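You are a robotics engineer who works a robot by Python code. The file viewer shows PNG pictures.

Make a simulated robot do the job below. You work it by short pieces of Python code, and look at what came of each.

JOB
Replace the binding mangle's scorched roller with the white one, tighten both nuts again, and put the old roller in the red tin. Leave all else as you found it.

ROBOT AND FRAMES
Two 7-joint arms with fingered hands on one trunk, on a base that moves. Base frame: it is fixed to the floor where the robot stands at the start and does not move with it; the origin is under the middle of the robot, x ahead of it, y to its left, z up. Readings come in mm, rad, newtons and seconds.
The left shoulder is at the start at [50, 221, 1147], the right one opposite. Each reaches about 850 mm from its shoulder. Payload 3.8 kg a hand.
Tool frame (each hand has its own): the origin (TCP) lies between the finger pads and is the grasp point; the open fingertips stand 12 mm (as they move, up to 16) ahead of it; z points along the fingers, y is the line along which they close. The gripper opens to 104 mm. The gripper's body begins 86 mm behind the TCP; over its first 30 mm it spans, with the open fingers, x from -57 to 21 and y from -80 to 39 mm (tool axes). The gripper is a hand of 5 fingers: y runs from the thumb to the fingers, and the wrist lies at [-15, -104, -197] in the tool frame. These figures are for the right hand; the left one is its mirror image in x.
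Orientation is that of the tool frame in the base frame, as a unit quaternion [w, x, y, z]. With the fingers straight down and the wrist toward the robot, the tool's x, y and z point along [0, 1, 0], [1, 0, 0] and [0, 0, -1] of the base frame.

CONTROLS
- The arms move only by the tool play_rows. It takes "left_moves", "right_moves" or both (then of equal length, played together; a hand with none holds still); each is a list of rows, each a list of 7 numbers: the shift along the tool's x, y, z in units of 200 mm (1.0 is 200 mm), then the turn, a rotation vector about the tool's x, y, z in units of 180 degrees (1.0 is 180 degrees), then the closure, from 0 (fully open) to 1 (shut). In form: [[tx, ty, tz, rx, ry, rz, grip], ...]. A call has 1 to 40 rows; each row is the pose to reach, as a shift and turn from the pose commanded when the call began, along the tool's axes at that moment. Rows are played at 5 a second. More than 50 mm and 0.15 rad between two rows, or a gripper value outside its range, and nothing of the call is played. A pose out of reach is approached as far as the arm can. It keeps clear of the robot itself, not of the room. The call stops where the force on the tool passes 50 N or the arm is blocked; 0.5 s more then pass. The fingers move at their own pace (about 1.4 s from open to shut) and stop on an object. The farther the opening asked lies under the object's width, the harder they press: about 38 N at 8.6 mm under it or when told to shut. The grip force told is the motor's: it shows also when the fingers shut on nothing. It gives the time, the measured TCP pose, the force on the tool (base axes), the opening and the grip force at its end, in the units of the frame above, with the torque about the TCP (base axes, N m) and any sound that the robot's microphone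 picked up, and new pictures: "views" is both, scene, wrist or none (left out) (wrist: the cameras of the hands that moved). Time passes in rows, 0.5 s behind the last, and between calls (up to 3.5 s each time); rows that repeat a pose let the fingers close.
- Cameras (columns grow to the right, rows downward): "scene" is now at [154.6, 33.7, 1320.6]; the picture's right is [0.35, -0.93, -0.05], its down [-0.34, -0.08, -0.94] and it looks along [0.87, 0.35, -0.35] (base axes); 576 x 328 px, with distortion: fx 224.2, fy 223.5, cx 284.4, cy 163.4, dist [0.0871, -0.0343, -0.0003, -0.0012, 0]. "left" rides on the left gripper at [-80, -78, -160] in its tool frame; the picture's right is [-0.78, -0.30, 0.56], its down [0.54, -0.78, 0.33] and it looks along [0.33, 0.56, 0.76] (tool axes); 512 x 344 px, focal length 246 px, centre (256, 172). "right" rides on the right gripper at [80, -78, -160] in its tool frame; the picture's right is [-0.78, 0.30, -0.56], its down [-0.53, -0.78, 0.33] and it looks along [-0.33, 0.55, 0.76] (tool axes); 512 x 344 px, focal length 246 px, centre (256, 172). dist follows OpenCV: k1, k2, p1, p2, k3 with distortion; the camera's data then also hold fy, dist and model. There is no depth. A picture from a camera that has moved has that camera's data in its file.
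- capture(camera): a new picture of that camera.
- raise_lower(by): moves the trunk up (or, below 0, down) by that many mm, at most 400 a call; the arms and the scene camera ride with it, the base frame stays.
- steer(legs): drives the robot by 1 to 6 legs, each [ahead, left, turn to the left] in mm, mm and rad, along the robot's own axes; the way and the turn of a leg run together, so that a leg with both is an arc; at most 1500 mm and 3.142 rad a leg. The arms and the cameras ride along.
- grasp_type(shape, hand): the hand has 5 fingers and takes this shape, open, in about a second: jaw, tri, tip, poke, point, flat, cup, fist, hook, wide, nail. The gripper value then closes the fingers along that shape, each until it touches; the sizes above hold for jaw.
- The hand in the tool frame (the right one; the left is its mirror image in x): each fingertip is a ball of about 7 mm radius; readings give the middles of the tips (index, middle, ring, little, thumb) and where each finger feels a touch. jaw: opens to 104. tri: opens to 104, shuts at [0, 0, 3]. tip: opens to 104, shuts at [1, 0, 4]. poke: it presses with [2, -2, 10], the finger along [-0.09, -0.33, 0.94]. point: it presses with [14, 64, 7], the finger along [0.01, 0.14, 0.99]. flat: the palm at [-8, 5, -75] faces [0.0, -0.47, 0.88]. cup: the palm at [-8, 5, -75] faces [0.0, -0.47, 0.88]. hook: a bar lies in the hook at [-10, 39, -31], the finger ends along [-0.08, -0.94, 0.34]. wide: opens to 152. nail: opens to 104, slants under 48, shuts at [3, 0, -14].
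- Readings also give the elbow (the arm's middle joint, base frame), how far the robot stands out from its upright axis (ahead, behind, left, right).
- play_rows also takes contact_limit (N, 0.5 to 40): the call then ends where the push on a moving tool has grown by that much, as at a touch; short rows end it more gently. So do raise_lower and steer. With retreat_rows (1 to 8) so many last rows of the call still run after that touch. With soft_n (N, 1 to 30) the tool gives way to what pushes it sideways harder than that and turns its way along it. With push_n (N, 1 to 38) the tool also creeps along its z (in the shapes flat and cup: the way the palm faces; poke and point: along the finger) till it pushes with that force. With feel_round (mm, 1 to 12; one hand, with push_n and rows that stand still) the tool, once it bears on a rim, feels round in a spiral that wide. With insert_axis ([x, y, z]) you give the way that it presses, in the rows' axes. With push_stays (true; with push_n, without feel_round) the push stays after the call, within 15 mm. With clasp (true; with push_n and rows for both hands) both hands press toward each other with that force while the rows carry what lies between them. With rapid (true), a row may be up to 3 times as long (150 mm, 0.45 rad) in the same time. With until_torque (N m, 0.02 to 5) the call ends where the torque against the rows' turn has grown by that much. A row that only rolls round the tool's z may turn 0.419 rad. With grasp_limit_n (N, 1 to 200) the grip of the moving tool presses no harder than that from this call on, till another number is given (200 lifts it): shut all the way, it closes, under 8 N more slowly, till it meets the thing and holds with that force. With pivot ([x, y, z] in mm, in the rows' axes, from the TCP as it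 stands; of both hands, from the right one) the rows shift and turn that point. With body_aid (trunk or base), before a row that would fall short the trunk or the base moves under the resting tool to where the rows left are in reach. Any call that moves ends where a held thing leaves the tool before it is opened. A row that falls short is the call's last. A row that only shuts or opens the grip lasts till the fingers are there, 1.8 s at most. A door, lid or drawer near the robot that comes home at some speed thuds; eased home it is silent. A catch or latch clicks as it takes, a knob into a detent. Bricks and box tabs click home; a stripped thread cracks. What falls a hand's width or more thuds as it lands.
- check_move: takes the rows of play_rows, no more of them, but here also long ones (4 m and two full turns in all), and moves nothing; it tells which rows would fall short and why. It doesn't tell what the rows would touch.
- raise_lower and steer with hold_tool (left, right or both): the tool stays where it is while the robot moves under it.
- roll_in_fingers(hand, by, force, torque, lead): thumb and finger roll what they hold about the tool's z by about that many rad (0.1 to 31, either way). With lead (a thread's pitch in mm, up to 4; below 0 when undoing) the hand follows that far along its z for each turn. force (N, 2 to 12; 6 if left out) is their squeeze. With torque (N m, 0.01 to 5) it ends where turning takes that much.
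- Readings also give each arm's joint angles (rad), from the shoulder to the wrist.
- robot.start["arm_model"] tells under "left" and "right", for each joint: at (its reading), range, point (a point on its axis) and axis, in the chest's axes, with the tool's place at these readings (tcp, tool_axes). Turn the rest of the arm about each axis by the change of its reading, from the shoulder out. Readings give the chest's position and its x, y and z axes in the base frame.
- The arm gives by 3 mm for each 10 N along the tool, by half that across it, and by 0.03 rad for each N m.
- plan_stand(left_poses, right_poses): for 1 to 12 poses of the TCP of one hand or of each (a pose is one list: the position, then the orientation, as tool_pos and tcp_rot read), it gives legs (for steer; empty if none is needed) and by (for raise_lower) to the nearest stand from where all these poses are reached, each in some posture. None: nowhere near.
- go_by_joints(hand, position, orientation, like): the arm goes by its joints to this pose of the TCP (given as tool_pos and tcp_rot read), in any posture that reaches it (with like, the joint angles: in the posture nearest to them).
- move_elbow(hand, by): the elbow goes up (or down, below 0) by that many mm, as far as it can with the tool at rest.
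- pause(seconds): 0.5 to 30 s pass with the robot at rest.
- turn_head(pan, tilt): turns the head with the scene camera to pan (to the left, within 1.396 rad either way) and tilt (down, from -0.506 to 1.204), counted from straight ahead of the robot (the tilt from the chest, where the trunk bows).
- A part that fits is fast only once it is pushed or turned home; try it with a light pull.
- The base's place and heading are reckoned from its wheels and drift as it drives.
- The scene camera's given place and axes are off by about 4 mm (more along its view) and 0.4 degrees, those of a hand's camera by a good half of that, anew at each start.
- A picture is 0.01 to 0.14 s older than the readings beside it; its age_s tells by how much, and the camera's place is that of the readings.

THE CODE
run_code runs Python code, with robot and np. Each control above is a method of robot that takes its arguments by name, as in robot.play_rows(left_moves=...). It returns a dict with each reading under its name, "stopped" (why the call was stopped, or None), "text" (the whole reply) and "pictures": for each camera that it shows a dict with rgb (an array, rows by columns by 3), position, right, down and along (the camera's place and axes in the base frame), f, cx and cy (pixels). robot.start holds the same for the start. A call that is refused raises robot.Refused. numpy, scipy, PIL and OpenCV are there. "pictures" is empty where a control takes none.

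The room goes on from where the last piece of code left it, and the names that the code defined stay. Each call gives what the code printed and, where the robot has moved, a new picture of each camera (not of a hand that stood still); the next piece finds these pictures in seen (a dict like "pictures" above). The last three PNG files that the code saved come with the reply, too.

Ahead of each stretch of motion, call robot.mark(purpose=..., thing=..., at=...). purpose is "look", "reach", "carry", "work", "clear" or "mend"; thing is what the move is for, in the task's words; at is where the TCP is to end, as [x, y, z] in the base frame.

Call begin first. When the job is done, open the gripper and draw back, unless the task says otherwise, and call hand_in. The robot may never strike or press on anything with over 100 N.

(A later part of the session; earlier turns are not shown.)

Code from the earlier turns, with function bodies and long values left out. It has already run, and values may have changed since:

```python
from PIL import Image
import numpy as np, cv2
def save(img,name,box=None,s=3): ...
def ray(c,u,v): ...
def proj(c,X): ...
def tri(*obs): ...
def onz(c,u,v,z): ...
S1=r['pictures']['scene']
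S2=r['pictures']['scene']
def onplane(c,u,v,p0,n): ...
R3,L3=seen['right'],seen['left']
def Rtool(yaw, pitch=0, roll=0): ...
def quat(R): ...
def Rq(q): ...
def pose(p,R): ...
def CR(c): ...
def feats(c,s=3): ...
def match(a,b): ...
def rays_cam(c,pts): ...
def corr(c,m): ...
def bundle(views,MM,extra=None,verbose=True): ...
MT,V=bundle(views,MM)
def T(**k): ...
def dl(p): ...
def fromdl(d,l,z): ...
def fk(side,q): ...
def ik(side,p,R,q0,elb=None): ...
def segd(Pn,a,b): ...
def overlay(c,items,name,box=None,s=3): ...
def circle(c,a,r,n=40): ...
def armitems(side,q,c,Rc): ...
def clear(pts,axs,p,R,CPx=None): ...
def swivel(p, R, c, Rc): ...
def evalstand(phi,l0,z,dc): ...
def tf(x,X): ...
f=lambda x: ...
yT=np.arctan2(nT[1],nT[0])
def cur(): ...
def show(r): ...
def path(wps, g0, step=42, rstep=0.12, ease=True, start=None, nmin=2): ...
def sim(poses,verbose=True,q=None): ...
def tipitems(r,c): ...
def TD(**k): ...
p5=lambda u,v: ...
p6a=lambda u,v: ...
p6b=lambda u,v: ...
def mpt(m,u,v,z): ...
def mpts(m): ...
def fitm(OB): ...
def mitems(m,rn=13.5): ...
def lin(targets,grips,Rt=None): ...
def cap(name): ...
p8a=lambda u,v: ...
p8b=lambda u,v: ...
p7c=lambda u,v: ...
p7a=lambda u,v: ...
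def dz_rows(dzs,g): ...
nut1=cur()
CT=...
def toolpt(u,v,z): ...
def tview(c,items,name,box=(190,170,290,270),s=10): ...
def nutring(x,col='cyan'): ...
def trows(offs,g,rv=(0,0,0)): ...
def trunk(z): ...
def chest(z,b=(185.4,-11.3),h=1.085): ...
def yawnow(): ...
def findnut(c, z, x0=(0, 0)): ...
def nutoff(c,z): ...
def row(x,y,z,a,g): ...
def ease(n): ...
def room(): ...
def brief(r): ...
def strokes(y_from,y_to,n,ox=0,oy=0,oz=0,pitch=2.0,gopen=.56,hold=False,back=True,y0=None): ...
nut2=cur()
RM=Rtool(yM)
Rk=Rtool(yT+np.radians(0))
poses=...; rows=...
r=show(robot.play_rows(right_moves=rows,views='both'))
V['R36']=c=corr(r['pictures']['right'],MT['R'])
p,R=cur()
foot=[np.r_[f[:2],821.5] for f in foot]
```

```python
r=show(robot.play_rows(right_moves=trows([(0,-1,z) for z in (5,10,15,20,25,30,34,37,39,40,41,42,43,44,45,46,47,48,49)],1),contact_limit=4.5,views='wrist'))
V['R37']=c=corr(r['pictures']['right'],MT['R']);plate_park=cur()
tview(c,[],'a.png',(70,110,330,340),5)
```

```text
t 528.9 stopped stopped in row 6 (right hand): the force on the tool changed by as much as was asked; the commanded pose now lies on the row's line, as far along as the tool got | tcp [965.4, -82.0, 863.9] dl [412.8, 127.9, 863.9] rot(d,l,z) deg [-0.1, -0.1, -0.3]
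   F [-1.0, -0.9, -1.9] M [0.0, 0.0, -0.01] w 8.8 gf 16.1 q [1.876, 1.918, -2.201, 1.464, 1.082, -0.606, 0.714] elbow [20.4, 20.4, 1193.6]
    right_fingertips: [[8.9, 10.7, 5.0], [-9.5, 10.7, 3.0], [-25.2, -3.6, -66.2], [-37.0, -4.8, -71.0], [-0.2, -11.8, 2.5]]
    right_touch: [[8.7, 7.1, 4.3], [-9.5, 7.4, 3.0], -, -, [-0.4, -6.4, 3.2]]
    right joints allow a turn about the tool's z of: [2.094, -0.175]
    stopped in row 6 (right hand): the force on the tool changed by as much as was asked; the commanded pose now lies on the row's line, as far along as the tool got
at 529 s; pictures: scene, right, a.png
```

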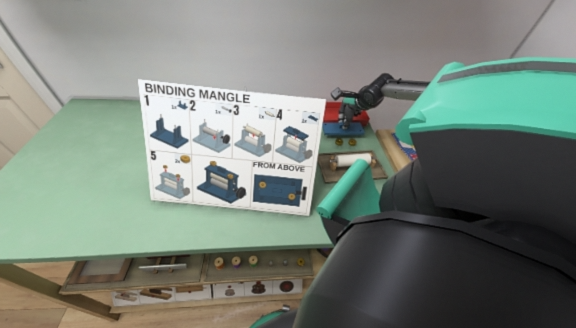

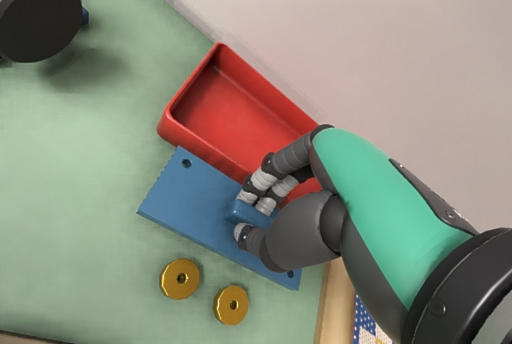

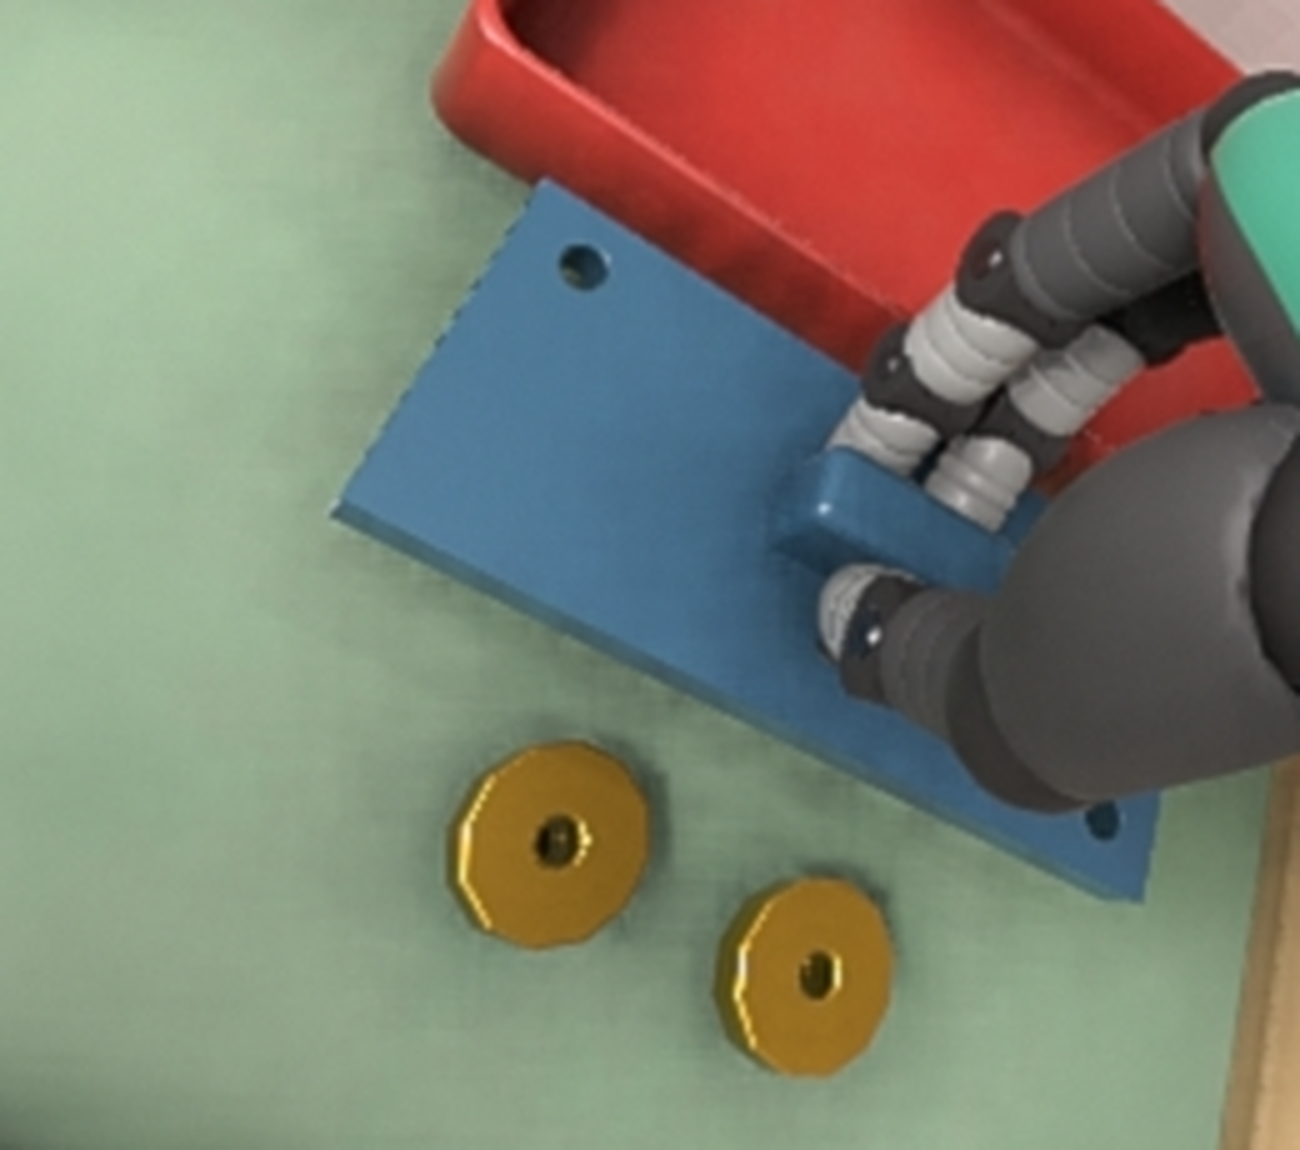

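```python
save(seen['scene']['rgb'],'a.png',(315,105,380,155),18)
im=Image.new('RGB',(1400,900),'white')
def crop(c,box,s): return Image.fromarray(c['rgb'].astype(np.uint8)).crop(box).resize((int((box[2]-box[0])*s),int((box[3]-box[1])*s)),Image.BICUBIC)
im.paste(crop(R3,(85,55,170,125),8),(0,0));im.paste(crop(S1,(35,135,105,200),9),(700,0));im.paste(crop(V['R16'],(165,215,215,275),5.5),(0,565));im.paste(crop(V['R18'],(165,210,220,270),5.5),(300,565))
im.paste(crop(S2,(500,130,576,180),6),(700,595))
im.save('b.png')
```

```text
at 529 s; pictures: a.png, b.png
```

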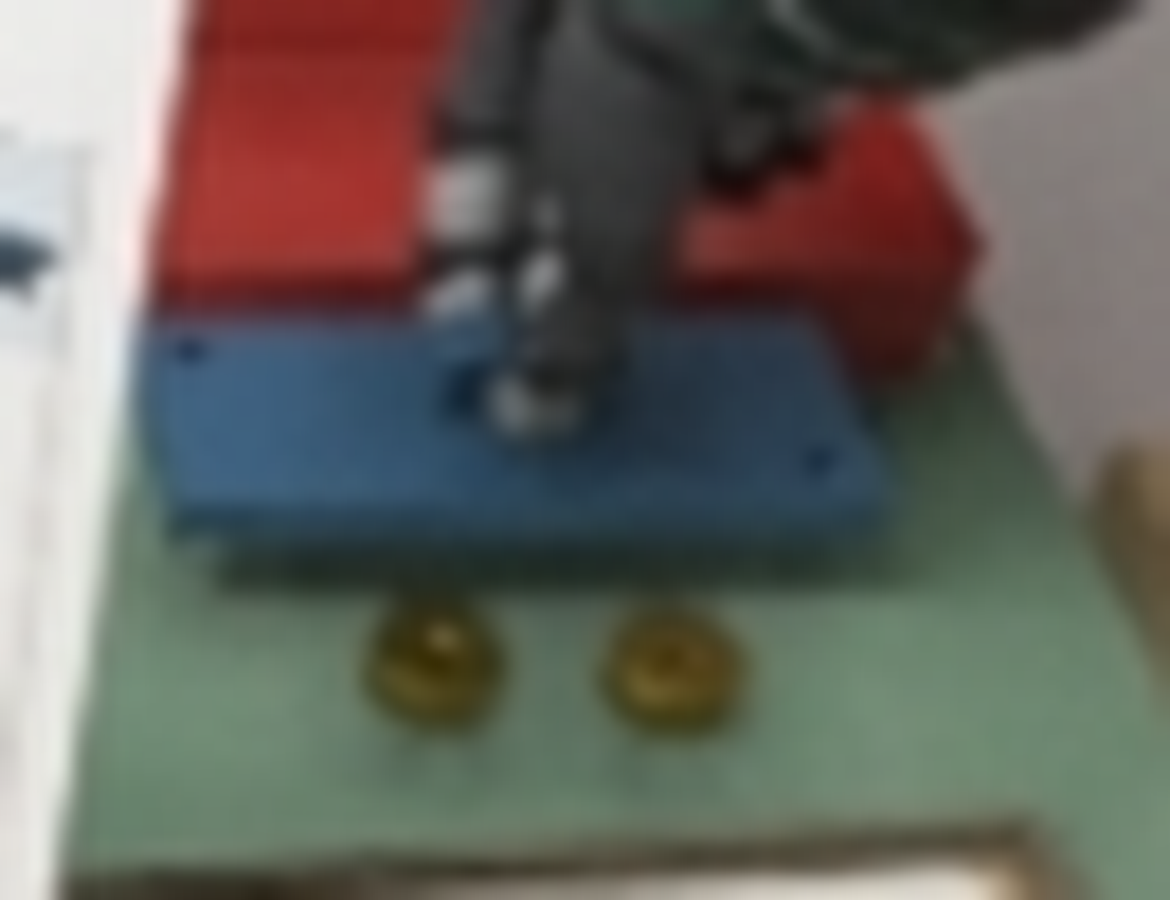

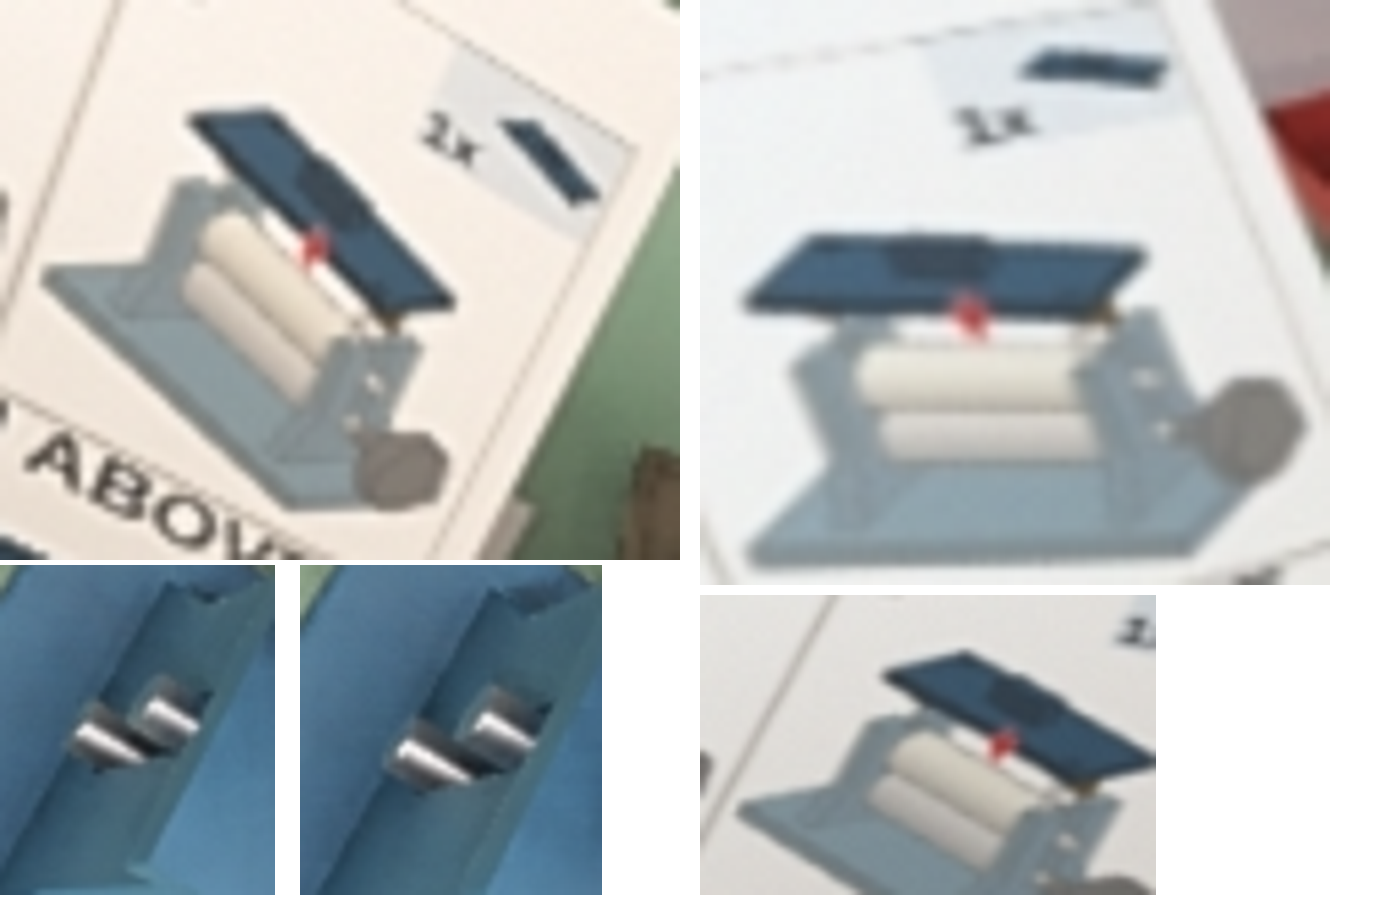

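```python
r=show(robot.play_rows(right_moves=trows([(0,0,.7),(0,0,1.5),(0,0,1.5),(0,0,1.5)],1)))
```

```text
t 529.7 stopped None | tcp [963.9, -81.1, 863.9] dl [411.6, 129.1, 863.9] rot(d,l,z) deg [-0.1, -0.2, -0.3]
   F [0.2, 0.3, -0.4] M [-0.01, 0.02, -0.02] w 8.8 gf 15.8 q [1.874, 1.922, -2.201, 1.468, 1.077, -0.604, 0.719] elbow [20.4, 20.4, 1193.6]
    right_mean force: [0.41, -0.56, 0.14]
    right_fingertips: [[8.9, 10.7, 5.0], [-9.5, 10.7, 3.0], [-25.2, -3.6, -66.2], [-37.0, -4.8, -71.0], [-0.2, -11.8, 2.5]]
    right_touch: [[9.3, 6.8, 3.7], [-10.4, 6.9, 3.1], -, -, [0.0, -6.2, 3.5]]
    right joints allow a turn about the tool's z of: [2.094, -0.175]
at 530 s; pictures: scene
```

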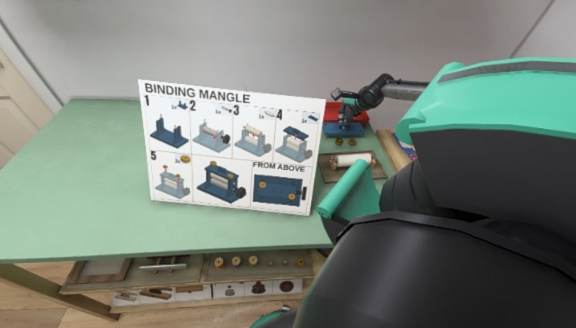

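```python
plate_park=cur()
robot.mark(purpose="clear",thing="top plate",at=(cur()[0]+[0,0,30]).tolist())
r=show(robot.play_rows(right_moves=trows([(0,0,0)]*4,[.86,.82,.8,.8]),views='wrist'))
V['R38']=c=corr(r['pictures']['right'],MT['R'])
im=Image.new('RGB',(1400,720));im.paste(crop(V['R37'],(130,130,305,310),4),(0,0));im.paste(crop(c,(130,130,305,310),4),(700,0));im.save('a.png')
```

```text
t 531.6 stopped None | tcp [963.5, -81.7, 862.4] dl [411.0, 128.6, 862.4] rot(d,l,z) deg [-0.1, -0.2, -0.3]
   F [-0.6, 0.7, 0.8] M [-0.03, 0.0, -0.01] w 21.6 gf 0.0 q [1.874, 1.918, -2.206, 1.464, 1.079, -0.6, 0.719] elbow [20.4, 20.4, 1193.6]
    right_mean force: [0.06, 0.04, 1.39]
    right_fingertips: [[7.4, 16.5, 2.8], [-9.1, 13.6, 3.2], [-25.0, -7.6, -57.3], [-37.0, -7.3, -62.9], [0.9, -14.1, 1.8]]
    right_touch: [-, [-9.1, 7.0, 3.0], -, -, [1.4, -7.6, 2.5]]
    right joints allow a turn about the tool's z of: [2.094, -0.175]
at 532 s; pictures: scene, right, a.png
```

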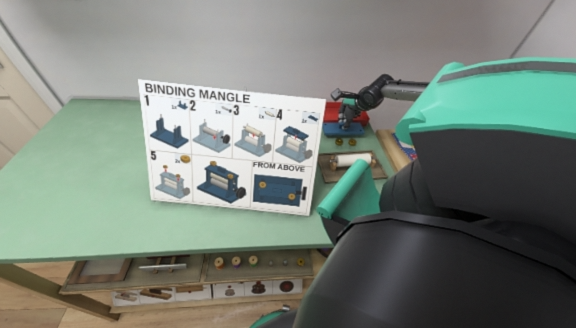

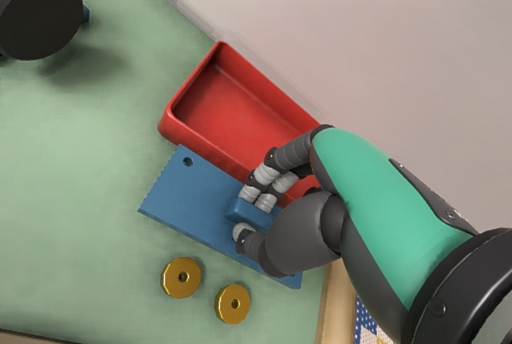

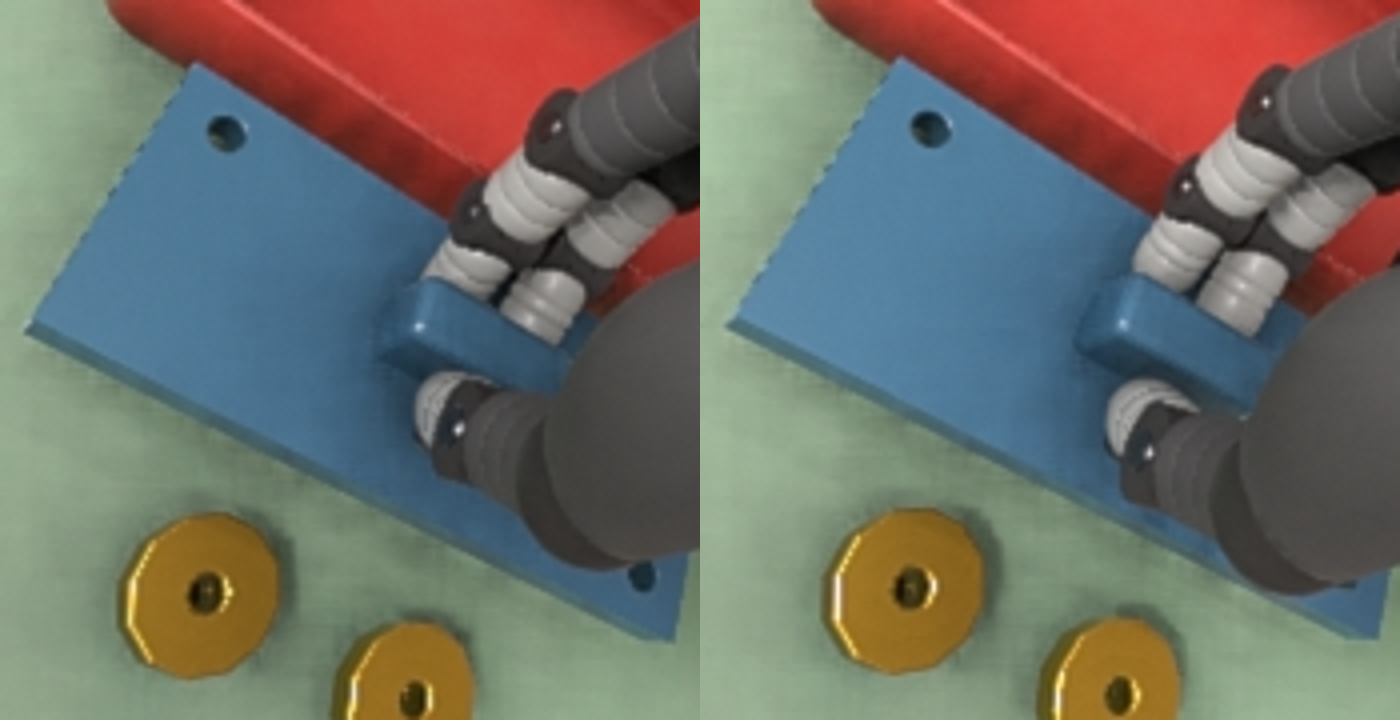

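```python
r=show(robot.play_rows(right_moves=trows([(0,0,0)]*3,[.75,.72,.72]),views='wrist'))
V['R39']=c=corr(r['pictures']['right'],MT['R'])
im=Image.new('RGB',(1400,720));im.paste(crop(V['R38'],(130,130,305,310),4),(0,0));im.paste(crop(c,(130,130,305,310),4),(700,0));im.save('a.png')
```

```text
t 533.0 stopped None | tcp [964.0, -81.1, 864.4] dl [411.6, 129.1, 864.4] rot(d,l,z) deg [-0.1, -0.2, -0.3]
   F [0.0, -0.7, 1.1] M [-0.01, 0.0, -0.01] w 30.4 gf 0.1 q [1.874, 1.918, -2.204, 1.464, 1.079, -0.602, 0.719] elbow [18.6, 23.3, 1191.3]
    right_mean force: [0.08, 0.05, 0.77]
    right_fingertips: [[9.0, 21.5, 4.5], [-9.1, 21.6, 3.4], [-25.2, -6.9, -56.4], [-37.1, -8.0, -61.9], [0.2, -24.1, 2.6]]
    right_touch: [-, -, -, -, [4.0, -28.4, 12.0]]
    right joints allow a turn about the tool's z of: [2.094, -0.175]
at 533 s; pictures: scene, right, a.png
```

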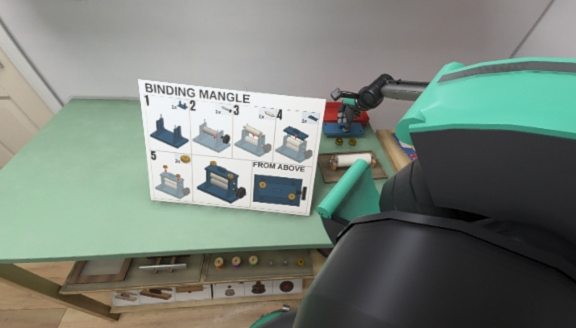

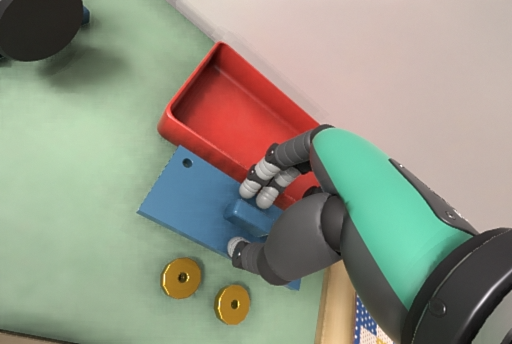

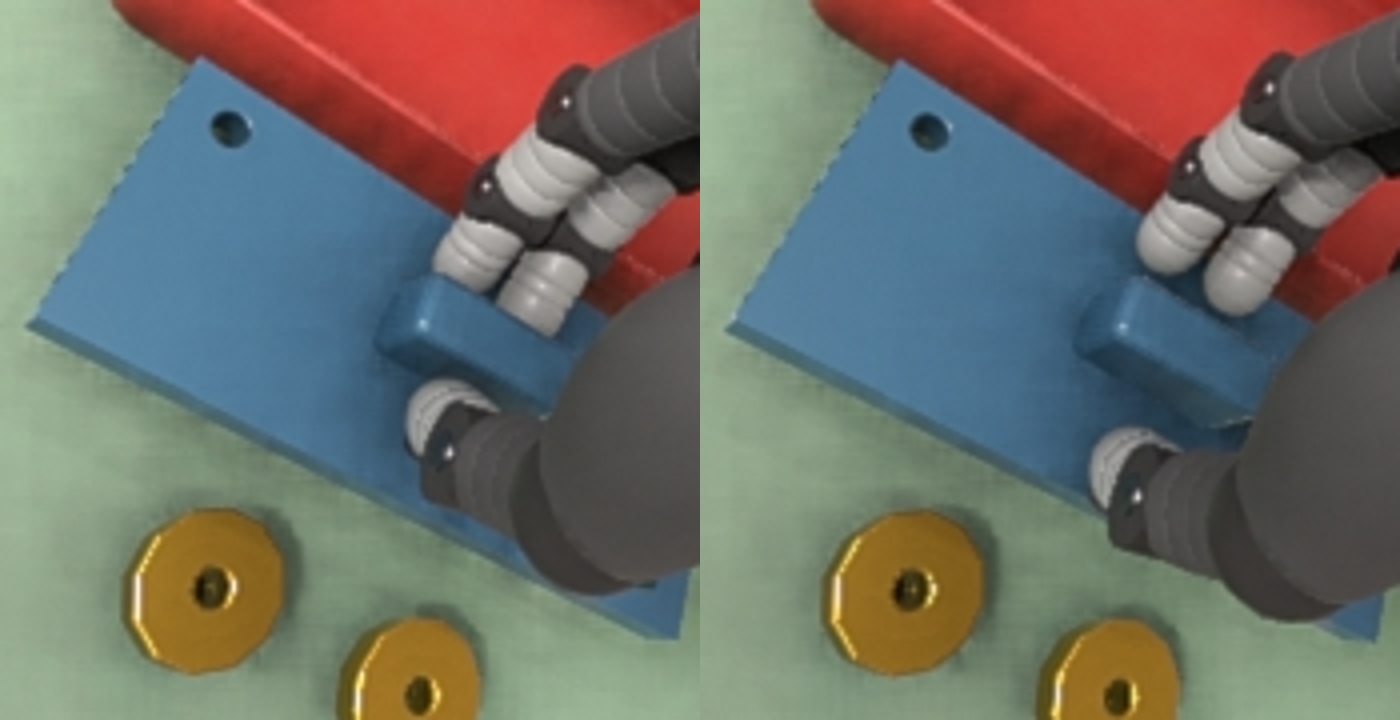

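```python
r=show(robot.play_rows(right_moves=trows([(0,0,-z) for z in (.7,1.6,3,6,12,20,26)],.72),views='wrist'))
V['R40']=c=corr(r['pictures']['right'],MT['R'])
tview(c,[],'a.png',(100,110,330,340),5)
```

```text
t 534.8 stopped None | tcp [962.4, -79.2, 890.1] dl [410.6, 131.3, 890.1] rot(d,l,z) deg [-0.1, -0.2, -0.3]
   F [-0.2, 0.1, -0.5] M [0.01, -0.02, 0.0] w 28.6 gf 0.1 q [1.859, 1.957, -2.107, 1.515, 1.089, -0.679, 0.679] elbow [13.3, 16.2, 1196.0]
    right_fingertips: [[9.0, 21.5, 4.5], [-9.1, 21.6, 3.4], [-25.2, -6.9, -56.4], [-37.1, -8.0, -61.9], [-0.6, -21.7, 3.6]]
    right joints allow a turn about the tool's z of: [2.094, -1.047]
at 535 s; pictures: scene, right, a.png
```

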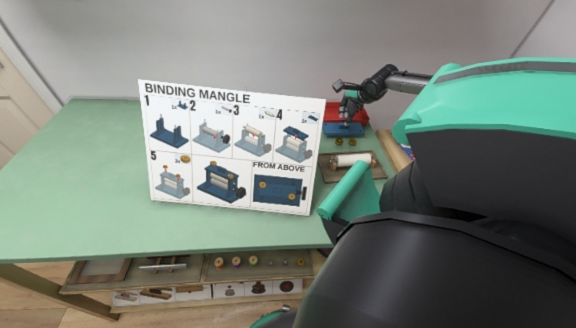

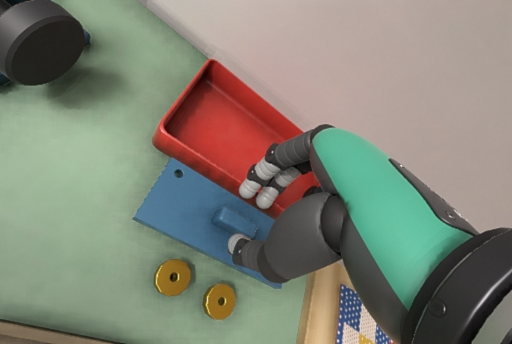

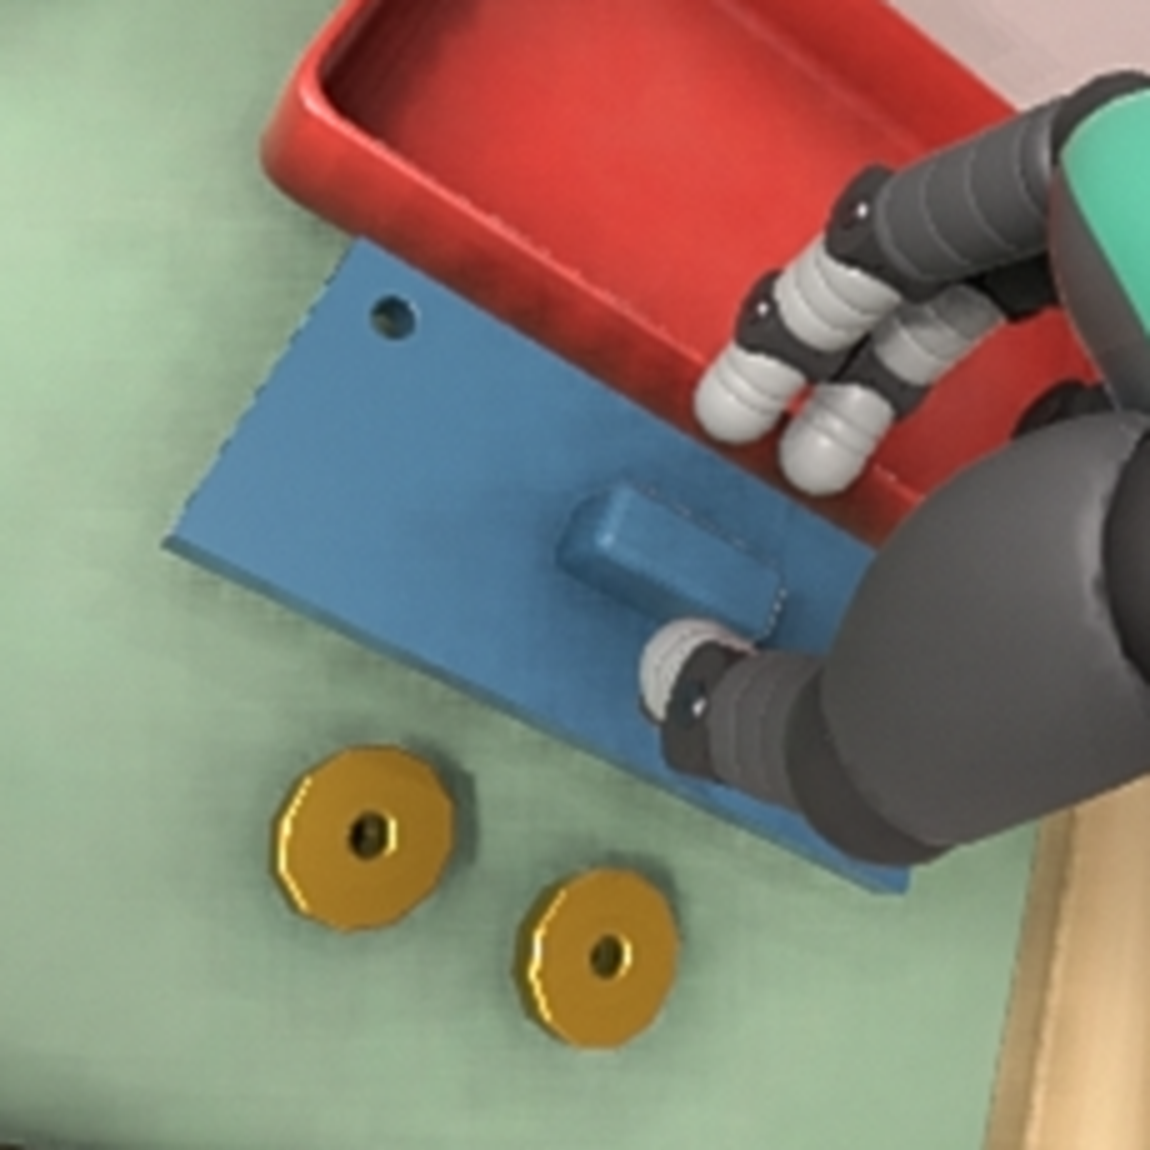

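```python
robot.mark(purpose="reach",thing="scorched roller",at=fromdl(468.5,420,906).tolist())
rows,poses=path([(fromdl(415,150,945),Rk,.66),(fromdl(440,290,1000),Rtool(yT+np.radians(-5)),.52),(fromdl(468.5,420,975),RM,.45)],.72,step=42)
r=show(robot.play_rows(right_moves=rows,views='wrist'));print(room())
V['R41']=c=corr(r['pictures']['right'],MT['R'])
tview(c,[],'a.png',(70,130,330,340),5.5)
```

```text
t 537.3 stopped None | tcp [946.9, 213.0, 974.5] dl [468.4, 418.2, 974.5] rot(d,l,z) deg [-0.0, 0.3, -8.1]
   F [-0.6, -0.3, -0.4] M [-0.01, -0.03, 0.0] w 56.2 gf 0.1 q [1.792, 1.203, -1.953, 1.293, 1.07, -1.093, 1.262] elbow [140.1, 180.2, 1239.8]
    right_fingertips: [[9.5, 35.1, 4.2], [-9.1, 35.1, 3.7], [-25.2, -6.9, -56.4], [-37.1, -8.0, -61.9], [-0.2, -35.6, 2.8]]
    right joints allow a turn about the tool's z of: [1.047, -1.571]
('hous', 88)
at 537 s; pictures: scene, right, a.png
```

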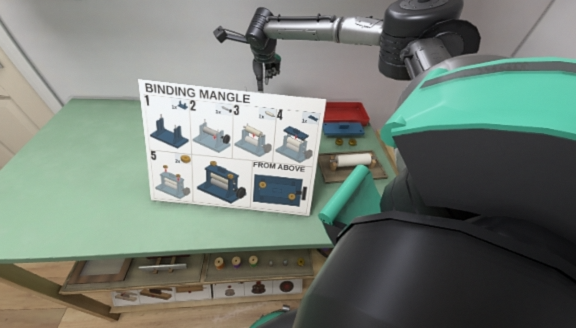

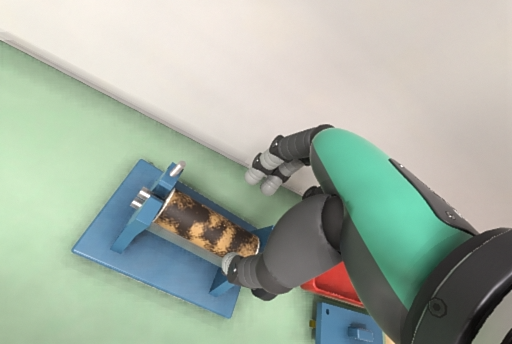

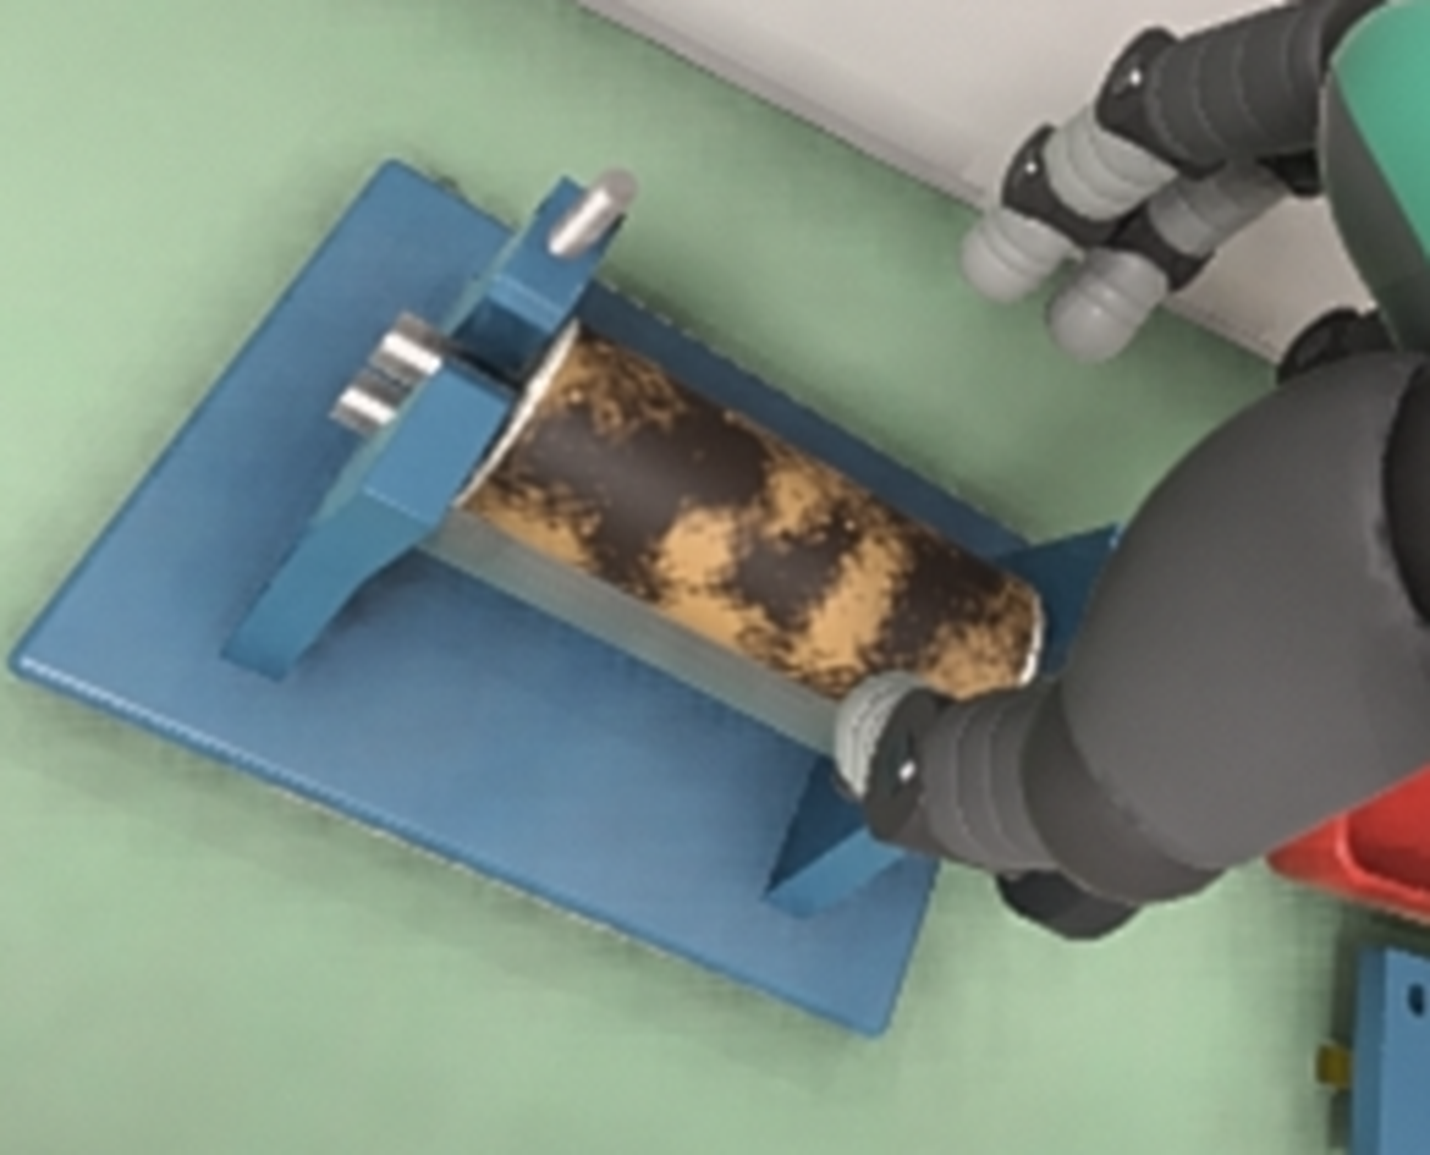

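```python
q41=lambda u,v:(70+u/5.5,130+v/5.5)
print('stud top',toolpt(*q41(620,190),21.4),'stud base',toolpt(*q41(566,243),44.5))
for nm,px in dict(cheekBackOuter=(566,176),slotBackOuter=(500,276),slotBackInner=(560,311),slotFrontOuter=(449,368),slotFrontInner=(508,401),cheekFrontOuter=(365,488),cheekFrontInner=(428,522)).items(): print(nm,toolpt(*q41(*px),44.5))
def tangent_plane(c,a,b):
    o,d1=ray(c,*a);_,d2=ray(c,*b);n=np.cross(d1,d2);return o,n/np.linalg.norm(n)
o,n1=tangent_plane(CT,q41(583,325),q41(1025,580));_,n2=tangent_plane(CT,q41(462,508),q41(832,695))
if n1[1]<0:n1=-n1
if n2[1]>0:n2=-n2
ax=np.cross(n1,n2);print('axis dir',ax/np.linalg.norm(ax))
for rr in (15,16,17,18,19):
    A=np.array([n1[1:],n2[1:]]);b=np.array([n1@o-rr,n2@o-rr]);yz=np.linalg.solve(A,b);print(rr,yz.round(1),'world z',round(974.5-yz[1],1))
for z in (62,66,70): print(z,'pin end',toolpt(*q41(390,340),z),'left end',toolpt(*q41(520,420),z-15),'right end',toolpt(*q41(1040,640),z-15))
```

```text
stud top [61.1 19.5 21.4] stud base [61.8 18.8 44.5]
cheekBackOuter [67.3 28.8 44.5]
slotBackOuter [67.5  8.5 44.5]
slotBackInner [57.2  8.5 44.5]
slotFrontOuter [66.5 -7.7 44.5]
slotFrontInner [57.  -7.8 44.5]
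cheekFrontOuter [ 67.4 -28.   44.5]
cheekFrontInner [ 57.8 -28.3  44.5]
axis dir [-0.99983628  0.00796241  0.01624871]
15 [-10.3  38.5] world z 936.0
16 [-6.  51.6] world z 922.9
17 [-1.6 64.6] world z 909.9
18 [ 2.8 77.7] world z 896.8
19 [ 7.2 90.8] world z 883.7
62 pin end [75.2 -2.4 62. ] left end [53.8 -8.6 47. ] right end [-43.6   1.2  47. ]
66 pin end [75.2 -1.  66. ] left end [53.3 -7.3 51. ] right end [-45.9   2.7  51. ]
70 pin end [75.1  0.3 70. ] left end [52.8 -6.  55. ] right end [-48.3   4.2  55. ]
at 537 s; pictures: none, as the robot has not moved
```

```python
ox,oy=1.8,0.7
rows=trows([(ox*.5,oy*.5,7),(ox,oy,22),(ox,oy,40),(ox,oy,55),(ox,oy,64),(ox,oy,68)],[.46,.48,.5,.5,.52,.54])
r=show(robot.play_rows(right_moves=rows,views='wrist'));print(room())
V['R42']=c=corr(r['pictures']['right'],MT['R'])
if r['stopped'] is None and np.linalg.norm(r['right_wrist_force'])<3:
    r=show(robot.play_rows(right_moves=trows([(0,0,0)]*3,1),grasp_limit_n=15,views='wrist'))
    V['R43']=c=corr(r['pictures']['right'],MT['R']);roll_seat=cur()
tview(c,[],'a.png',(110,110,330,320),6)
```

```text
t 539.0 stopped None | tcp [947.5, 214.2, 908.1] dl [469.2, 419.2, 908.1] rot(d,l,z) deg [0.0, 0.2, -8.1]
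   F [0.3, -0.8, -0.6] M [0.02, -0.03, 0.02] w 47.1 gf 0.0 q [1.639, 1.143, -1.962, 1.216, 1.037, -0.958, 1.353] elbow [143.9, 202.7, 1219.7]
    right_fingertips: [[8.4, 31.4, 4.2], [-8.9, 30.7, 2.9], [-25.2, -6.9, -56.4], [-37.1, -8.0, -61.9], [0.2, -31.8, 3.0]]
    right joints allow a turn about the tool's z of: [1.047, -0.698]
('fore', 49)
t 540.8 stopped None | tcp [948.0, 214.3, 907.7] dl [469.7, 419.1, 907.7] rot(d,l,z) deg [-0.0, 0.3, -8.1]
   F [1.0, 0.5, -0.1] M [-0.02, -0.03, 0.03] w 31.4 gf 15.0 q [1.637, 1.141, -1.962, 1.215, 1.037, -0.956, 1.353] elbow [143.9, 202.7, 1219.7]
    right_mean force: [0.7, -0.08, 0.1]
    right_fingertips: [[8.6, 21.4, 3.5], [-8.9, 22.1, 4.0], [-24.8, -6.6, -63.4], [-36.2, -6.6, -68.8], [0.0, -23.1, 2.8]]
    right_touch: [[8.5, 18.8, 4.1], [-8.5, 16.7, 3.3], -, -, [0.0, -18.4, 3.4]]
    right joints allow a turn about the tool's z of: [1.047, -0.698]
at 541 s; pictures: scene, right, a.png
```

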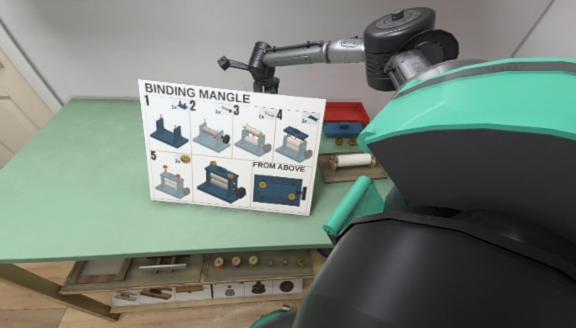

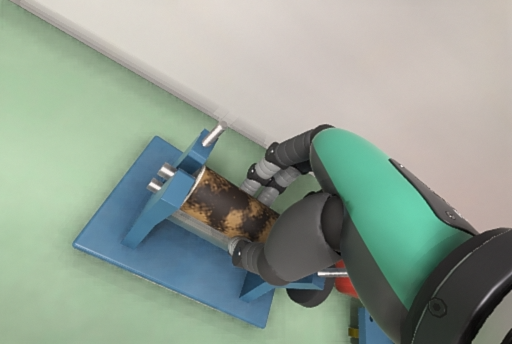

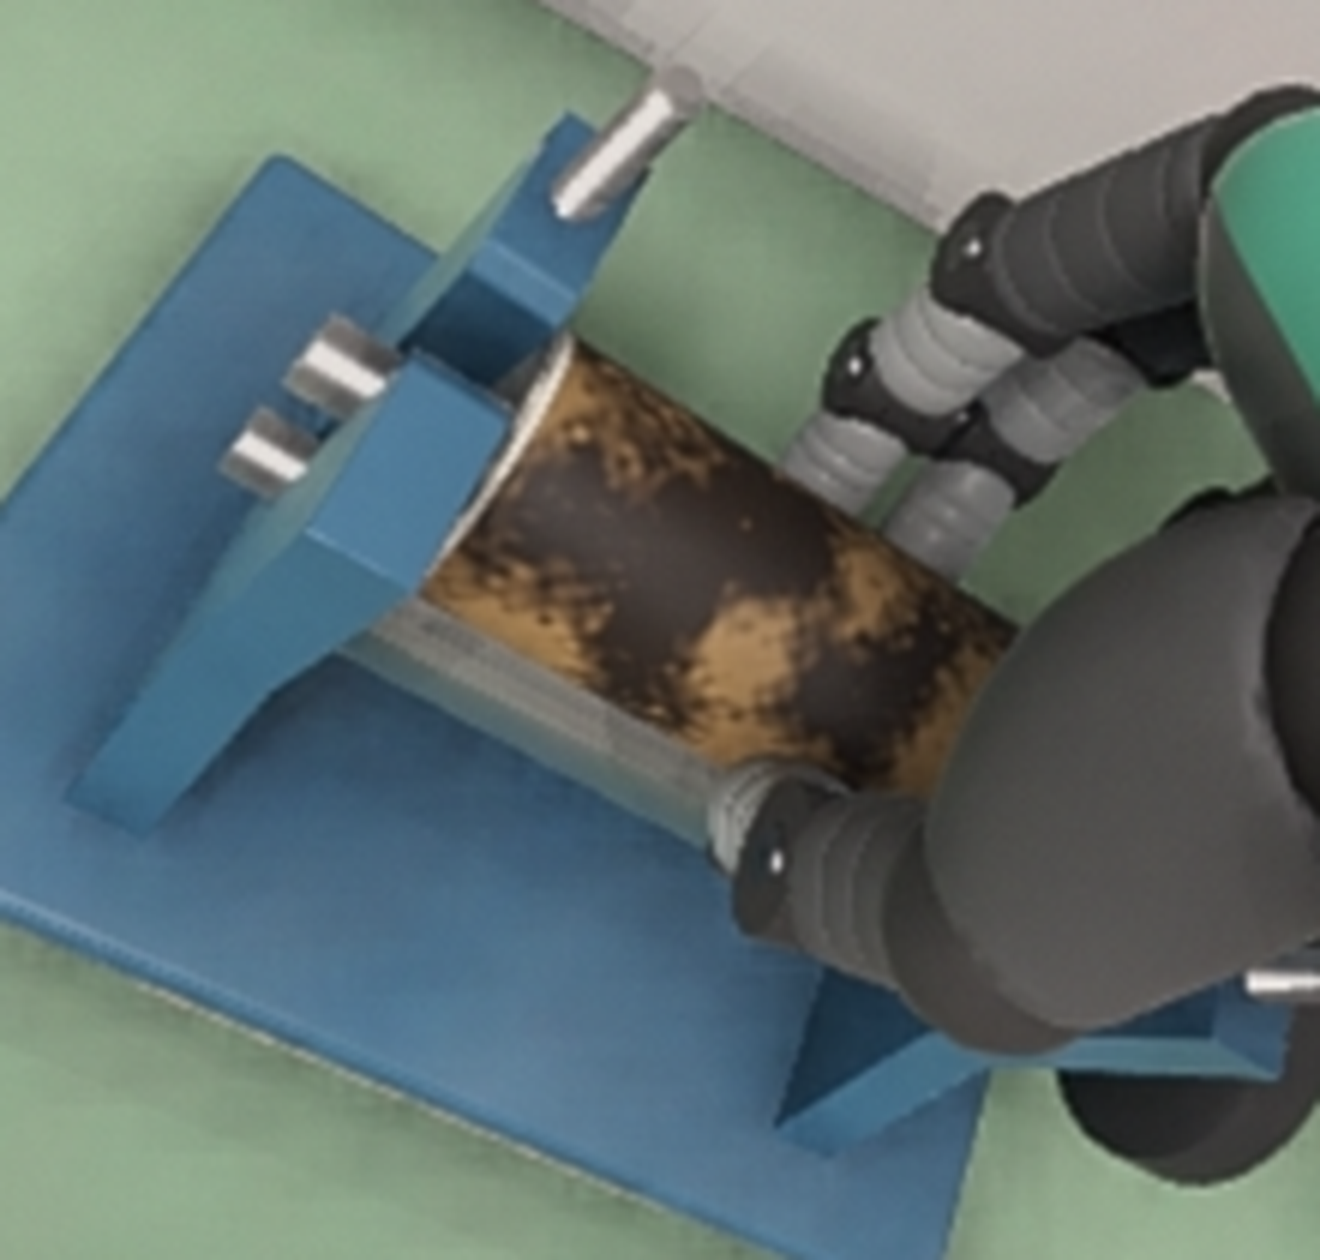

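```python
robot.mark(purpose="carry",thing="scorched roller, to the red tin",at=fromdl(508,125,845).tolist())
r=show(robot.play_rows(right_moves=trows([(0,0,-z) for z in (3,8,13,18,23,28,33,38)],1),contact_limit=12,views='wrist'))
V['R44']=c=corr(r['pictures']['right'],MT['R']);roll_up=cur()
tview(c,[],'a.png',(110,110,330,320),6)
Rt=Rtool(yT+np.radians(0),0.0)
p,R=cur()
rows,poses=path([(p+[0,0,48],R,1),(fromdl(490,270,998),Rtool(yT+np.radians(-4)),1),(fromdl(507,135,940),Rt,1),(fromdl(508,125,885),Rt,1)],1,step=38)
sim(poses[::2]+[(fromdl(508,125,845),Rt)]);print(robot.check_move(right_moves=rows)['text'][:60])
```

```text
t 542.8 stopped None | tcp [947.6, 215.3, 944.7] dl [469.6, 420.2, 944.7] rot(d,l,z) deg [-0.0, 0.3, -7.9]
   F [-0.6, -0.6, 0.1] M [0.0, 0.04, -0.01] w 30.5 gf 14.9 q [1.726, 1.173, -1.967, 1.258, 1.058, -1.026, 1.306] elbow [140.6, 192.6, 1232.2]
    right_fingertips: [[8.6, 21.4, 3.5], [-8.9, 22.1, 4.0], [-25.0, -5.0, -65.1], [-36.7, -5.7, -70.0], [0.0, -23.1, 2.8]]
    right_touch: [[8.9, 17.0, 5.1], [-8.3, 16.5, 4.4], -, -, [0.2, -17.8, 3.8]]
    right joints allow a turn about the tool's z of: [1.047, -1.571]
[470.0, 420.0, 964.0] err 0 [1.76, 1.18, -1.95, 1.27, 1.07, -1.07, 1.27] elbow [143.0, 188.0, 1235.0] hous 82
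[471.0, 411.0, 995.0] err 0 [1.82, 1.22, -1.93, 1.3, 1.08, -1.12, 1.21] elbow [139.0, 177.0, 1242.0] hous 103
[480.0, 341.0, 997.0] err 0 [1.86, 1.39, -1.93, 1.34, 1.09, -1.06, 1.06] elbow [121.0, 131.0, 1236.0] fore 105
[491.0, 263.0, 998.0] err 0 [1.88, 1.54, -1.92, 1.31, 1.14, -0.99, 0.83] elbow [100.0, 95.0, 1228.0] fore 124
[500.0, 191.0, 981.0] err 0 [1.86, 1.62, -1.94, 1.2, 1.27, -0.87, 0.59] elbow [86.0, 76.0, 1221.0] fore 149
[507.0, 138.0, 946.0] err 0 [1.81, 1.62, -2.02, 1.04, 1.48, -0.71, 0.36] elbow [85.0, 76.0, 1218.0] fore 166
[508.0, 125.0, 896.0] err 0 [1.71, 1.54, -2.16, 0.92, 1.73, -0.53, 0.27] elbow [98.0, 92.0, 1214.0] fore 155
[508.0, 125.0, 845.0] err 0 [1.5, 1.4, -2.24, 0.78, 2.12, -0.37, 0.1] elbow [115.0, 122.0, 1200.0] fore 132
every row is in reach
right fingertips at the last pose, as
at 543 s; pictures: scene, right, a.png
```

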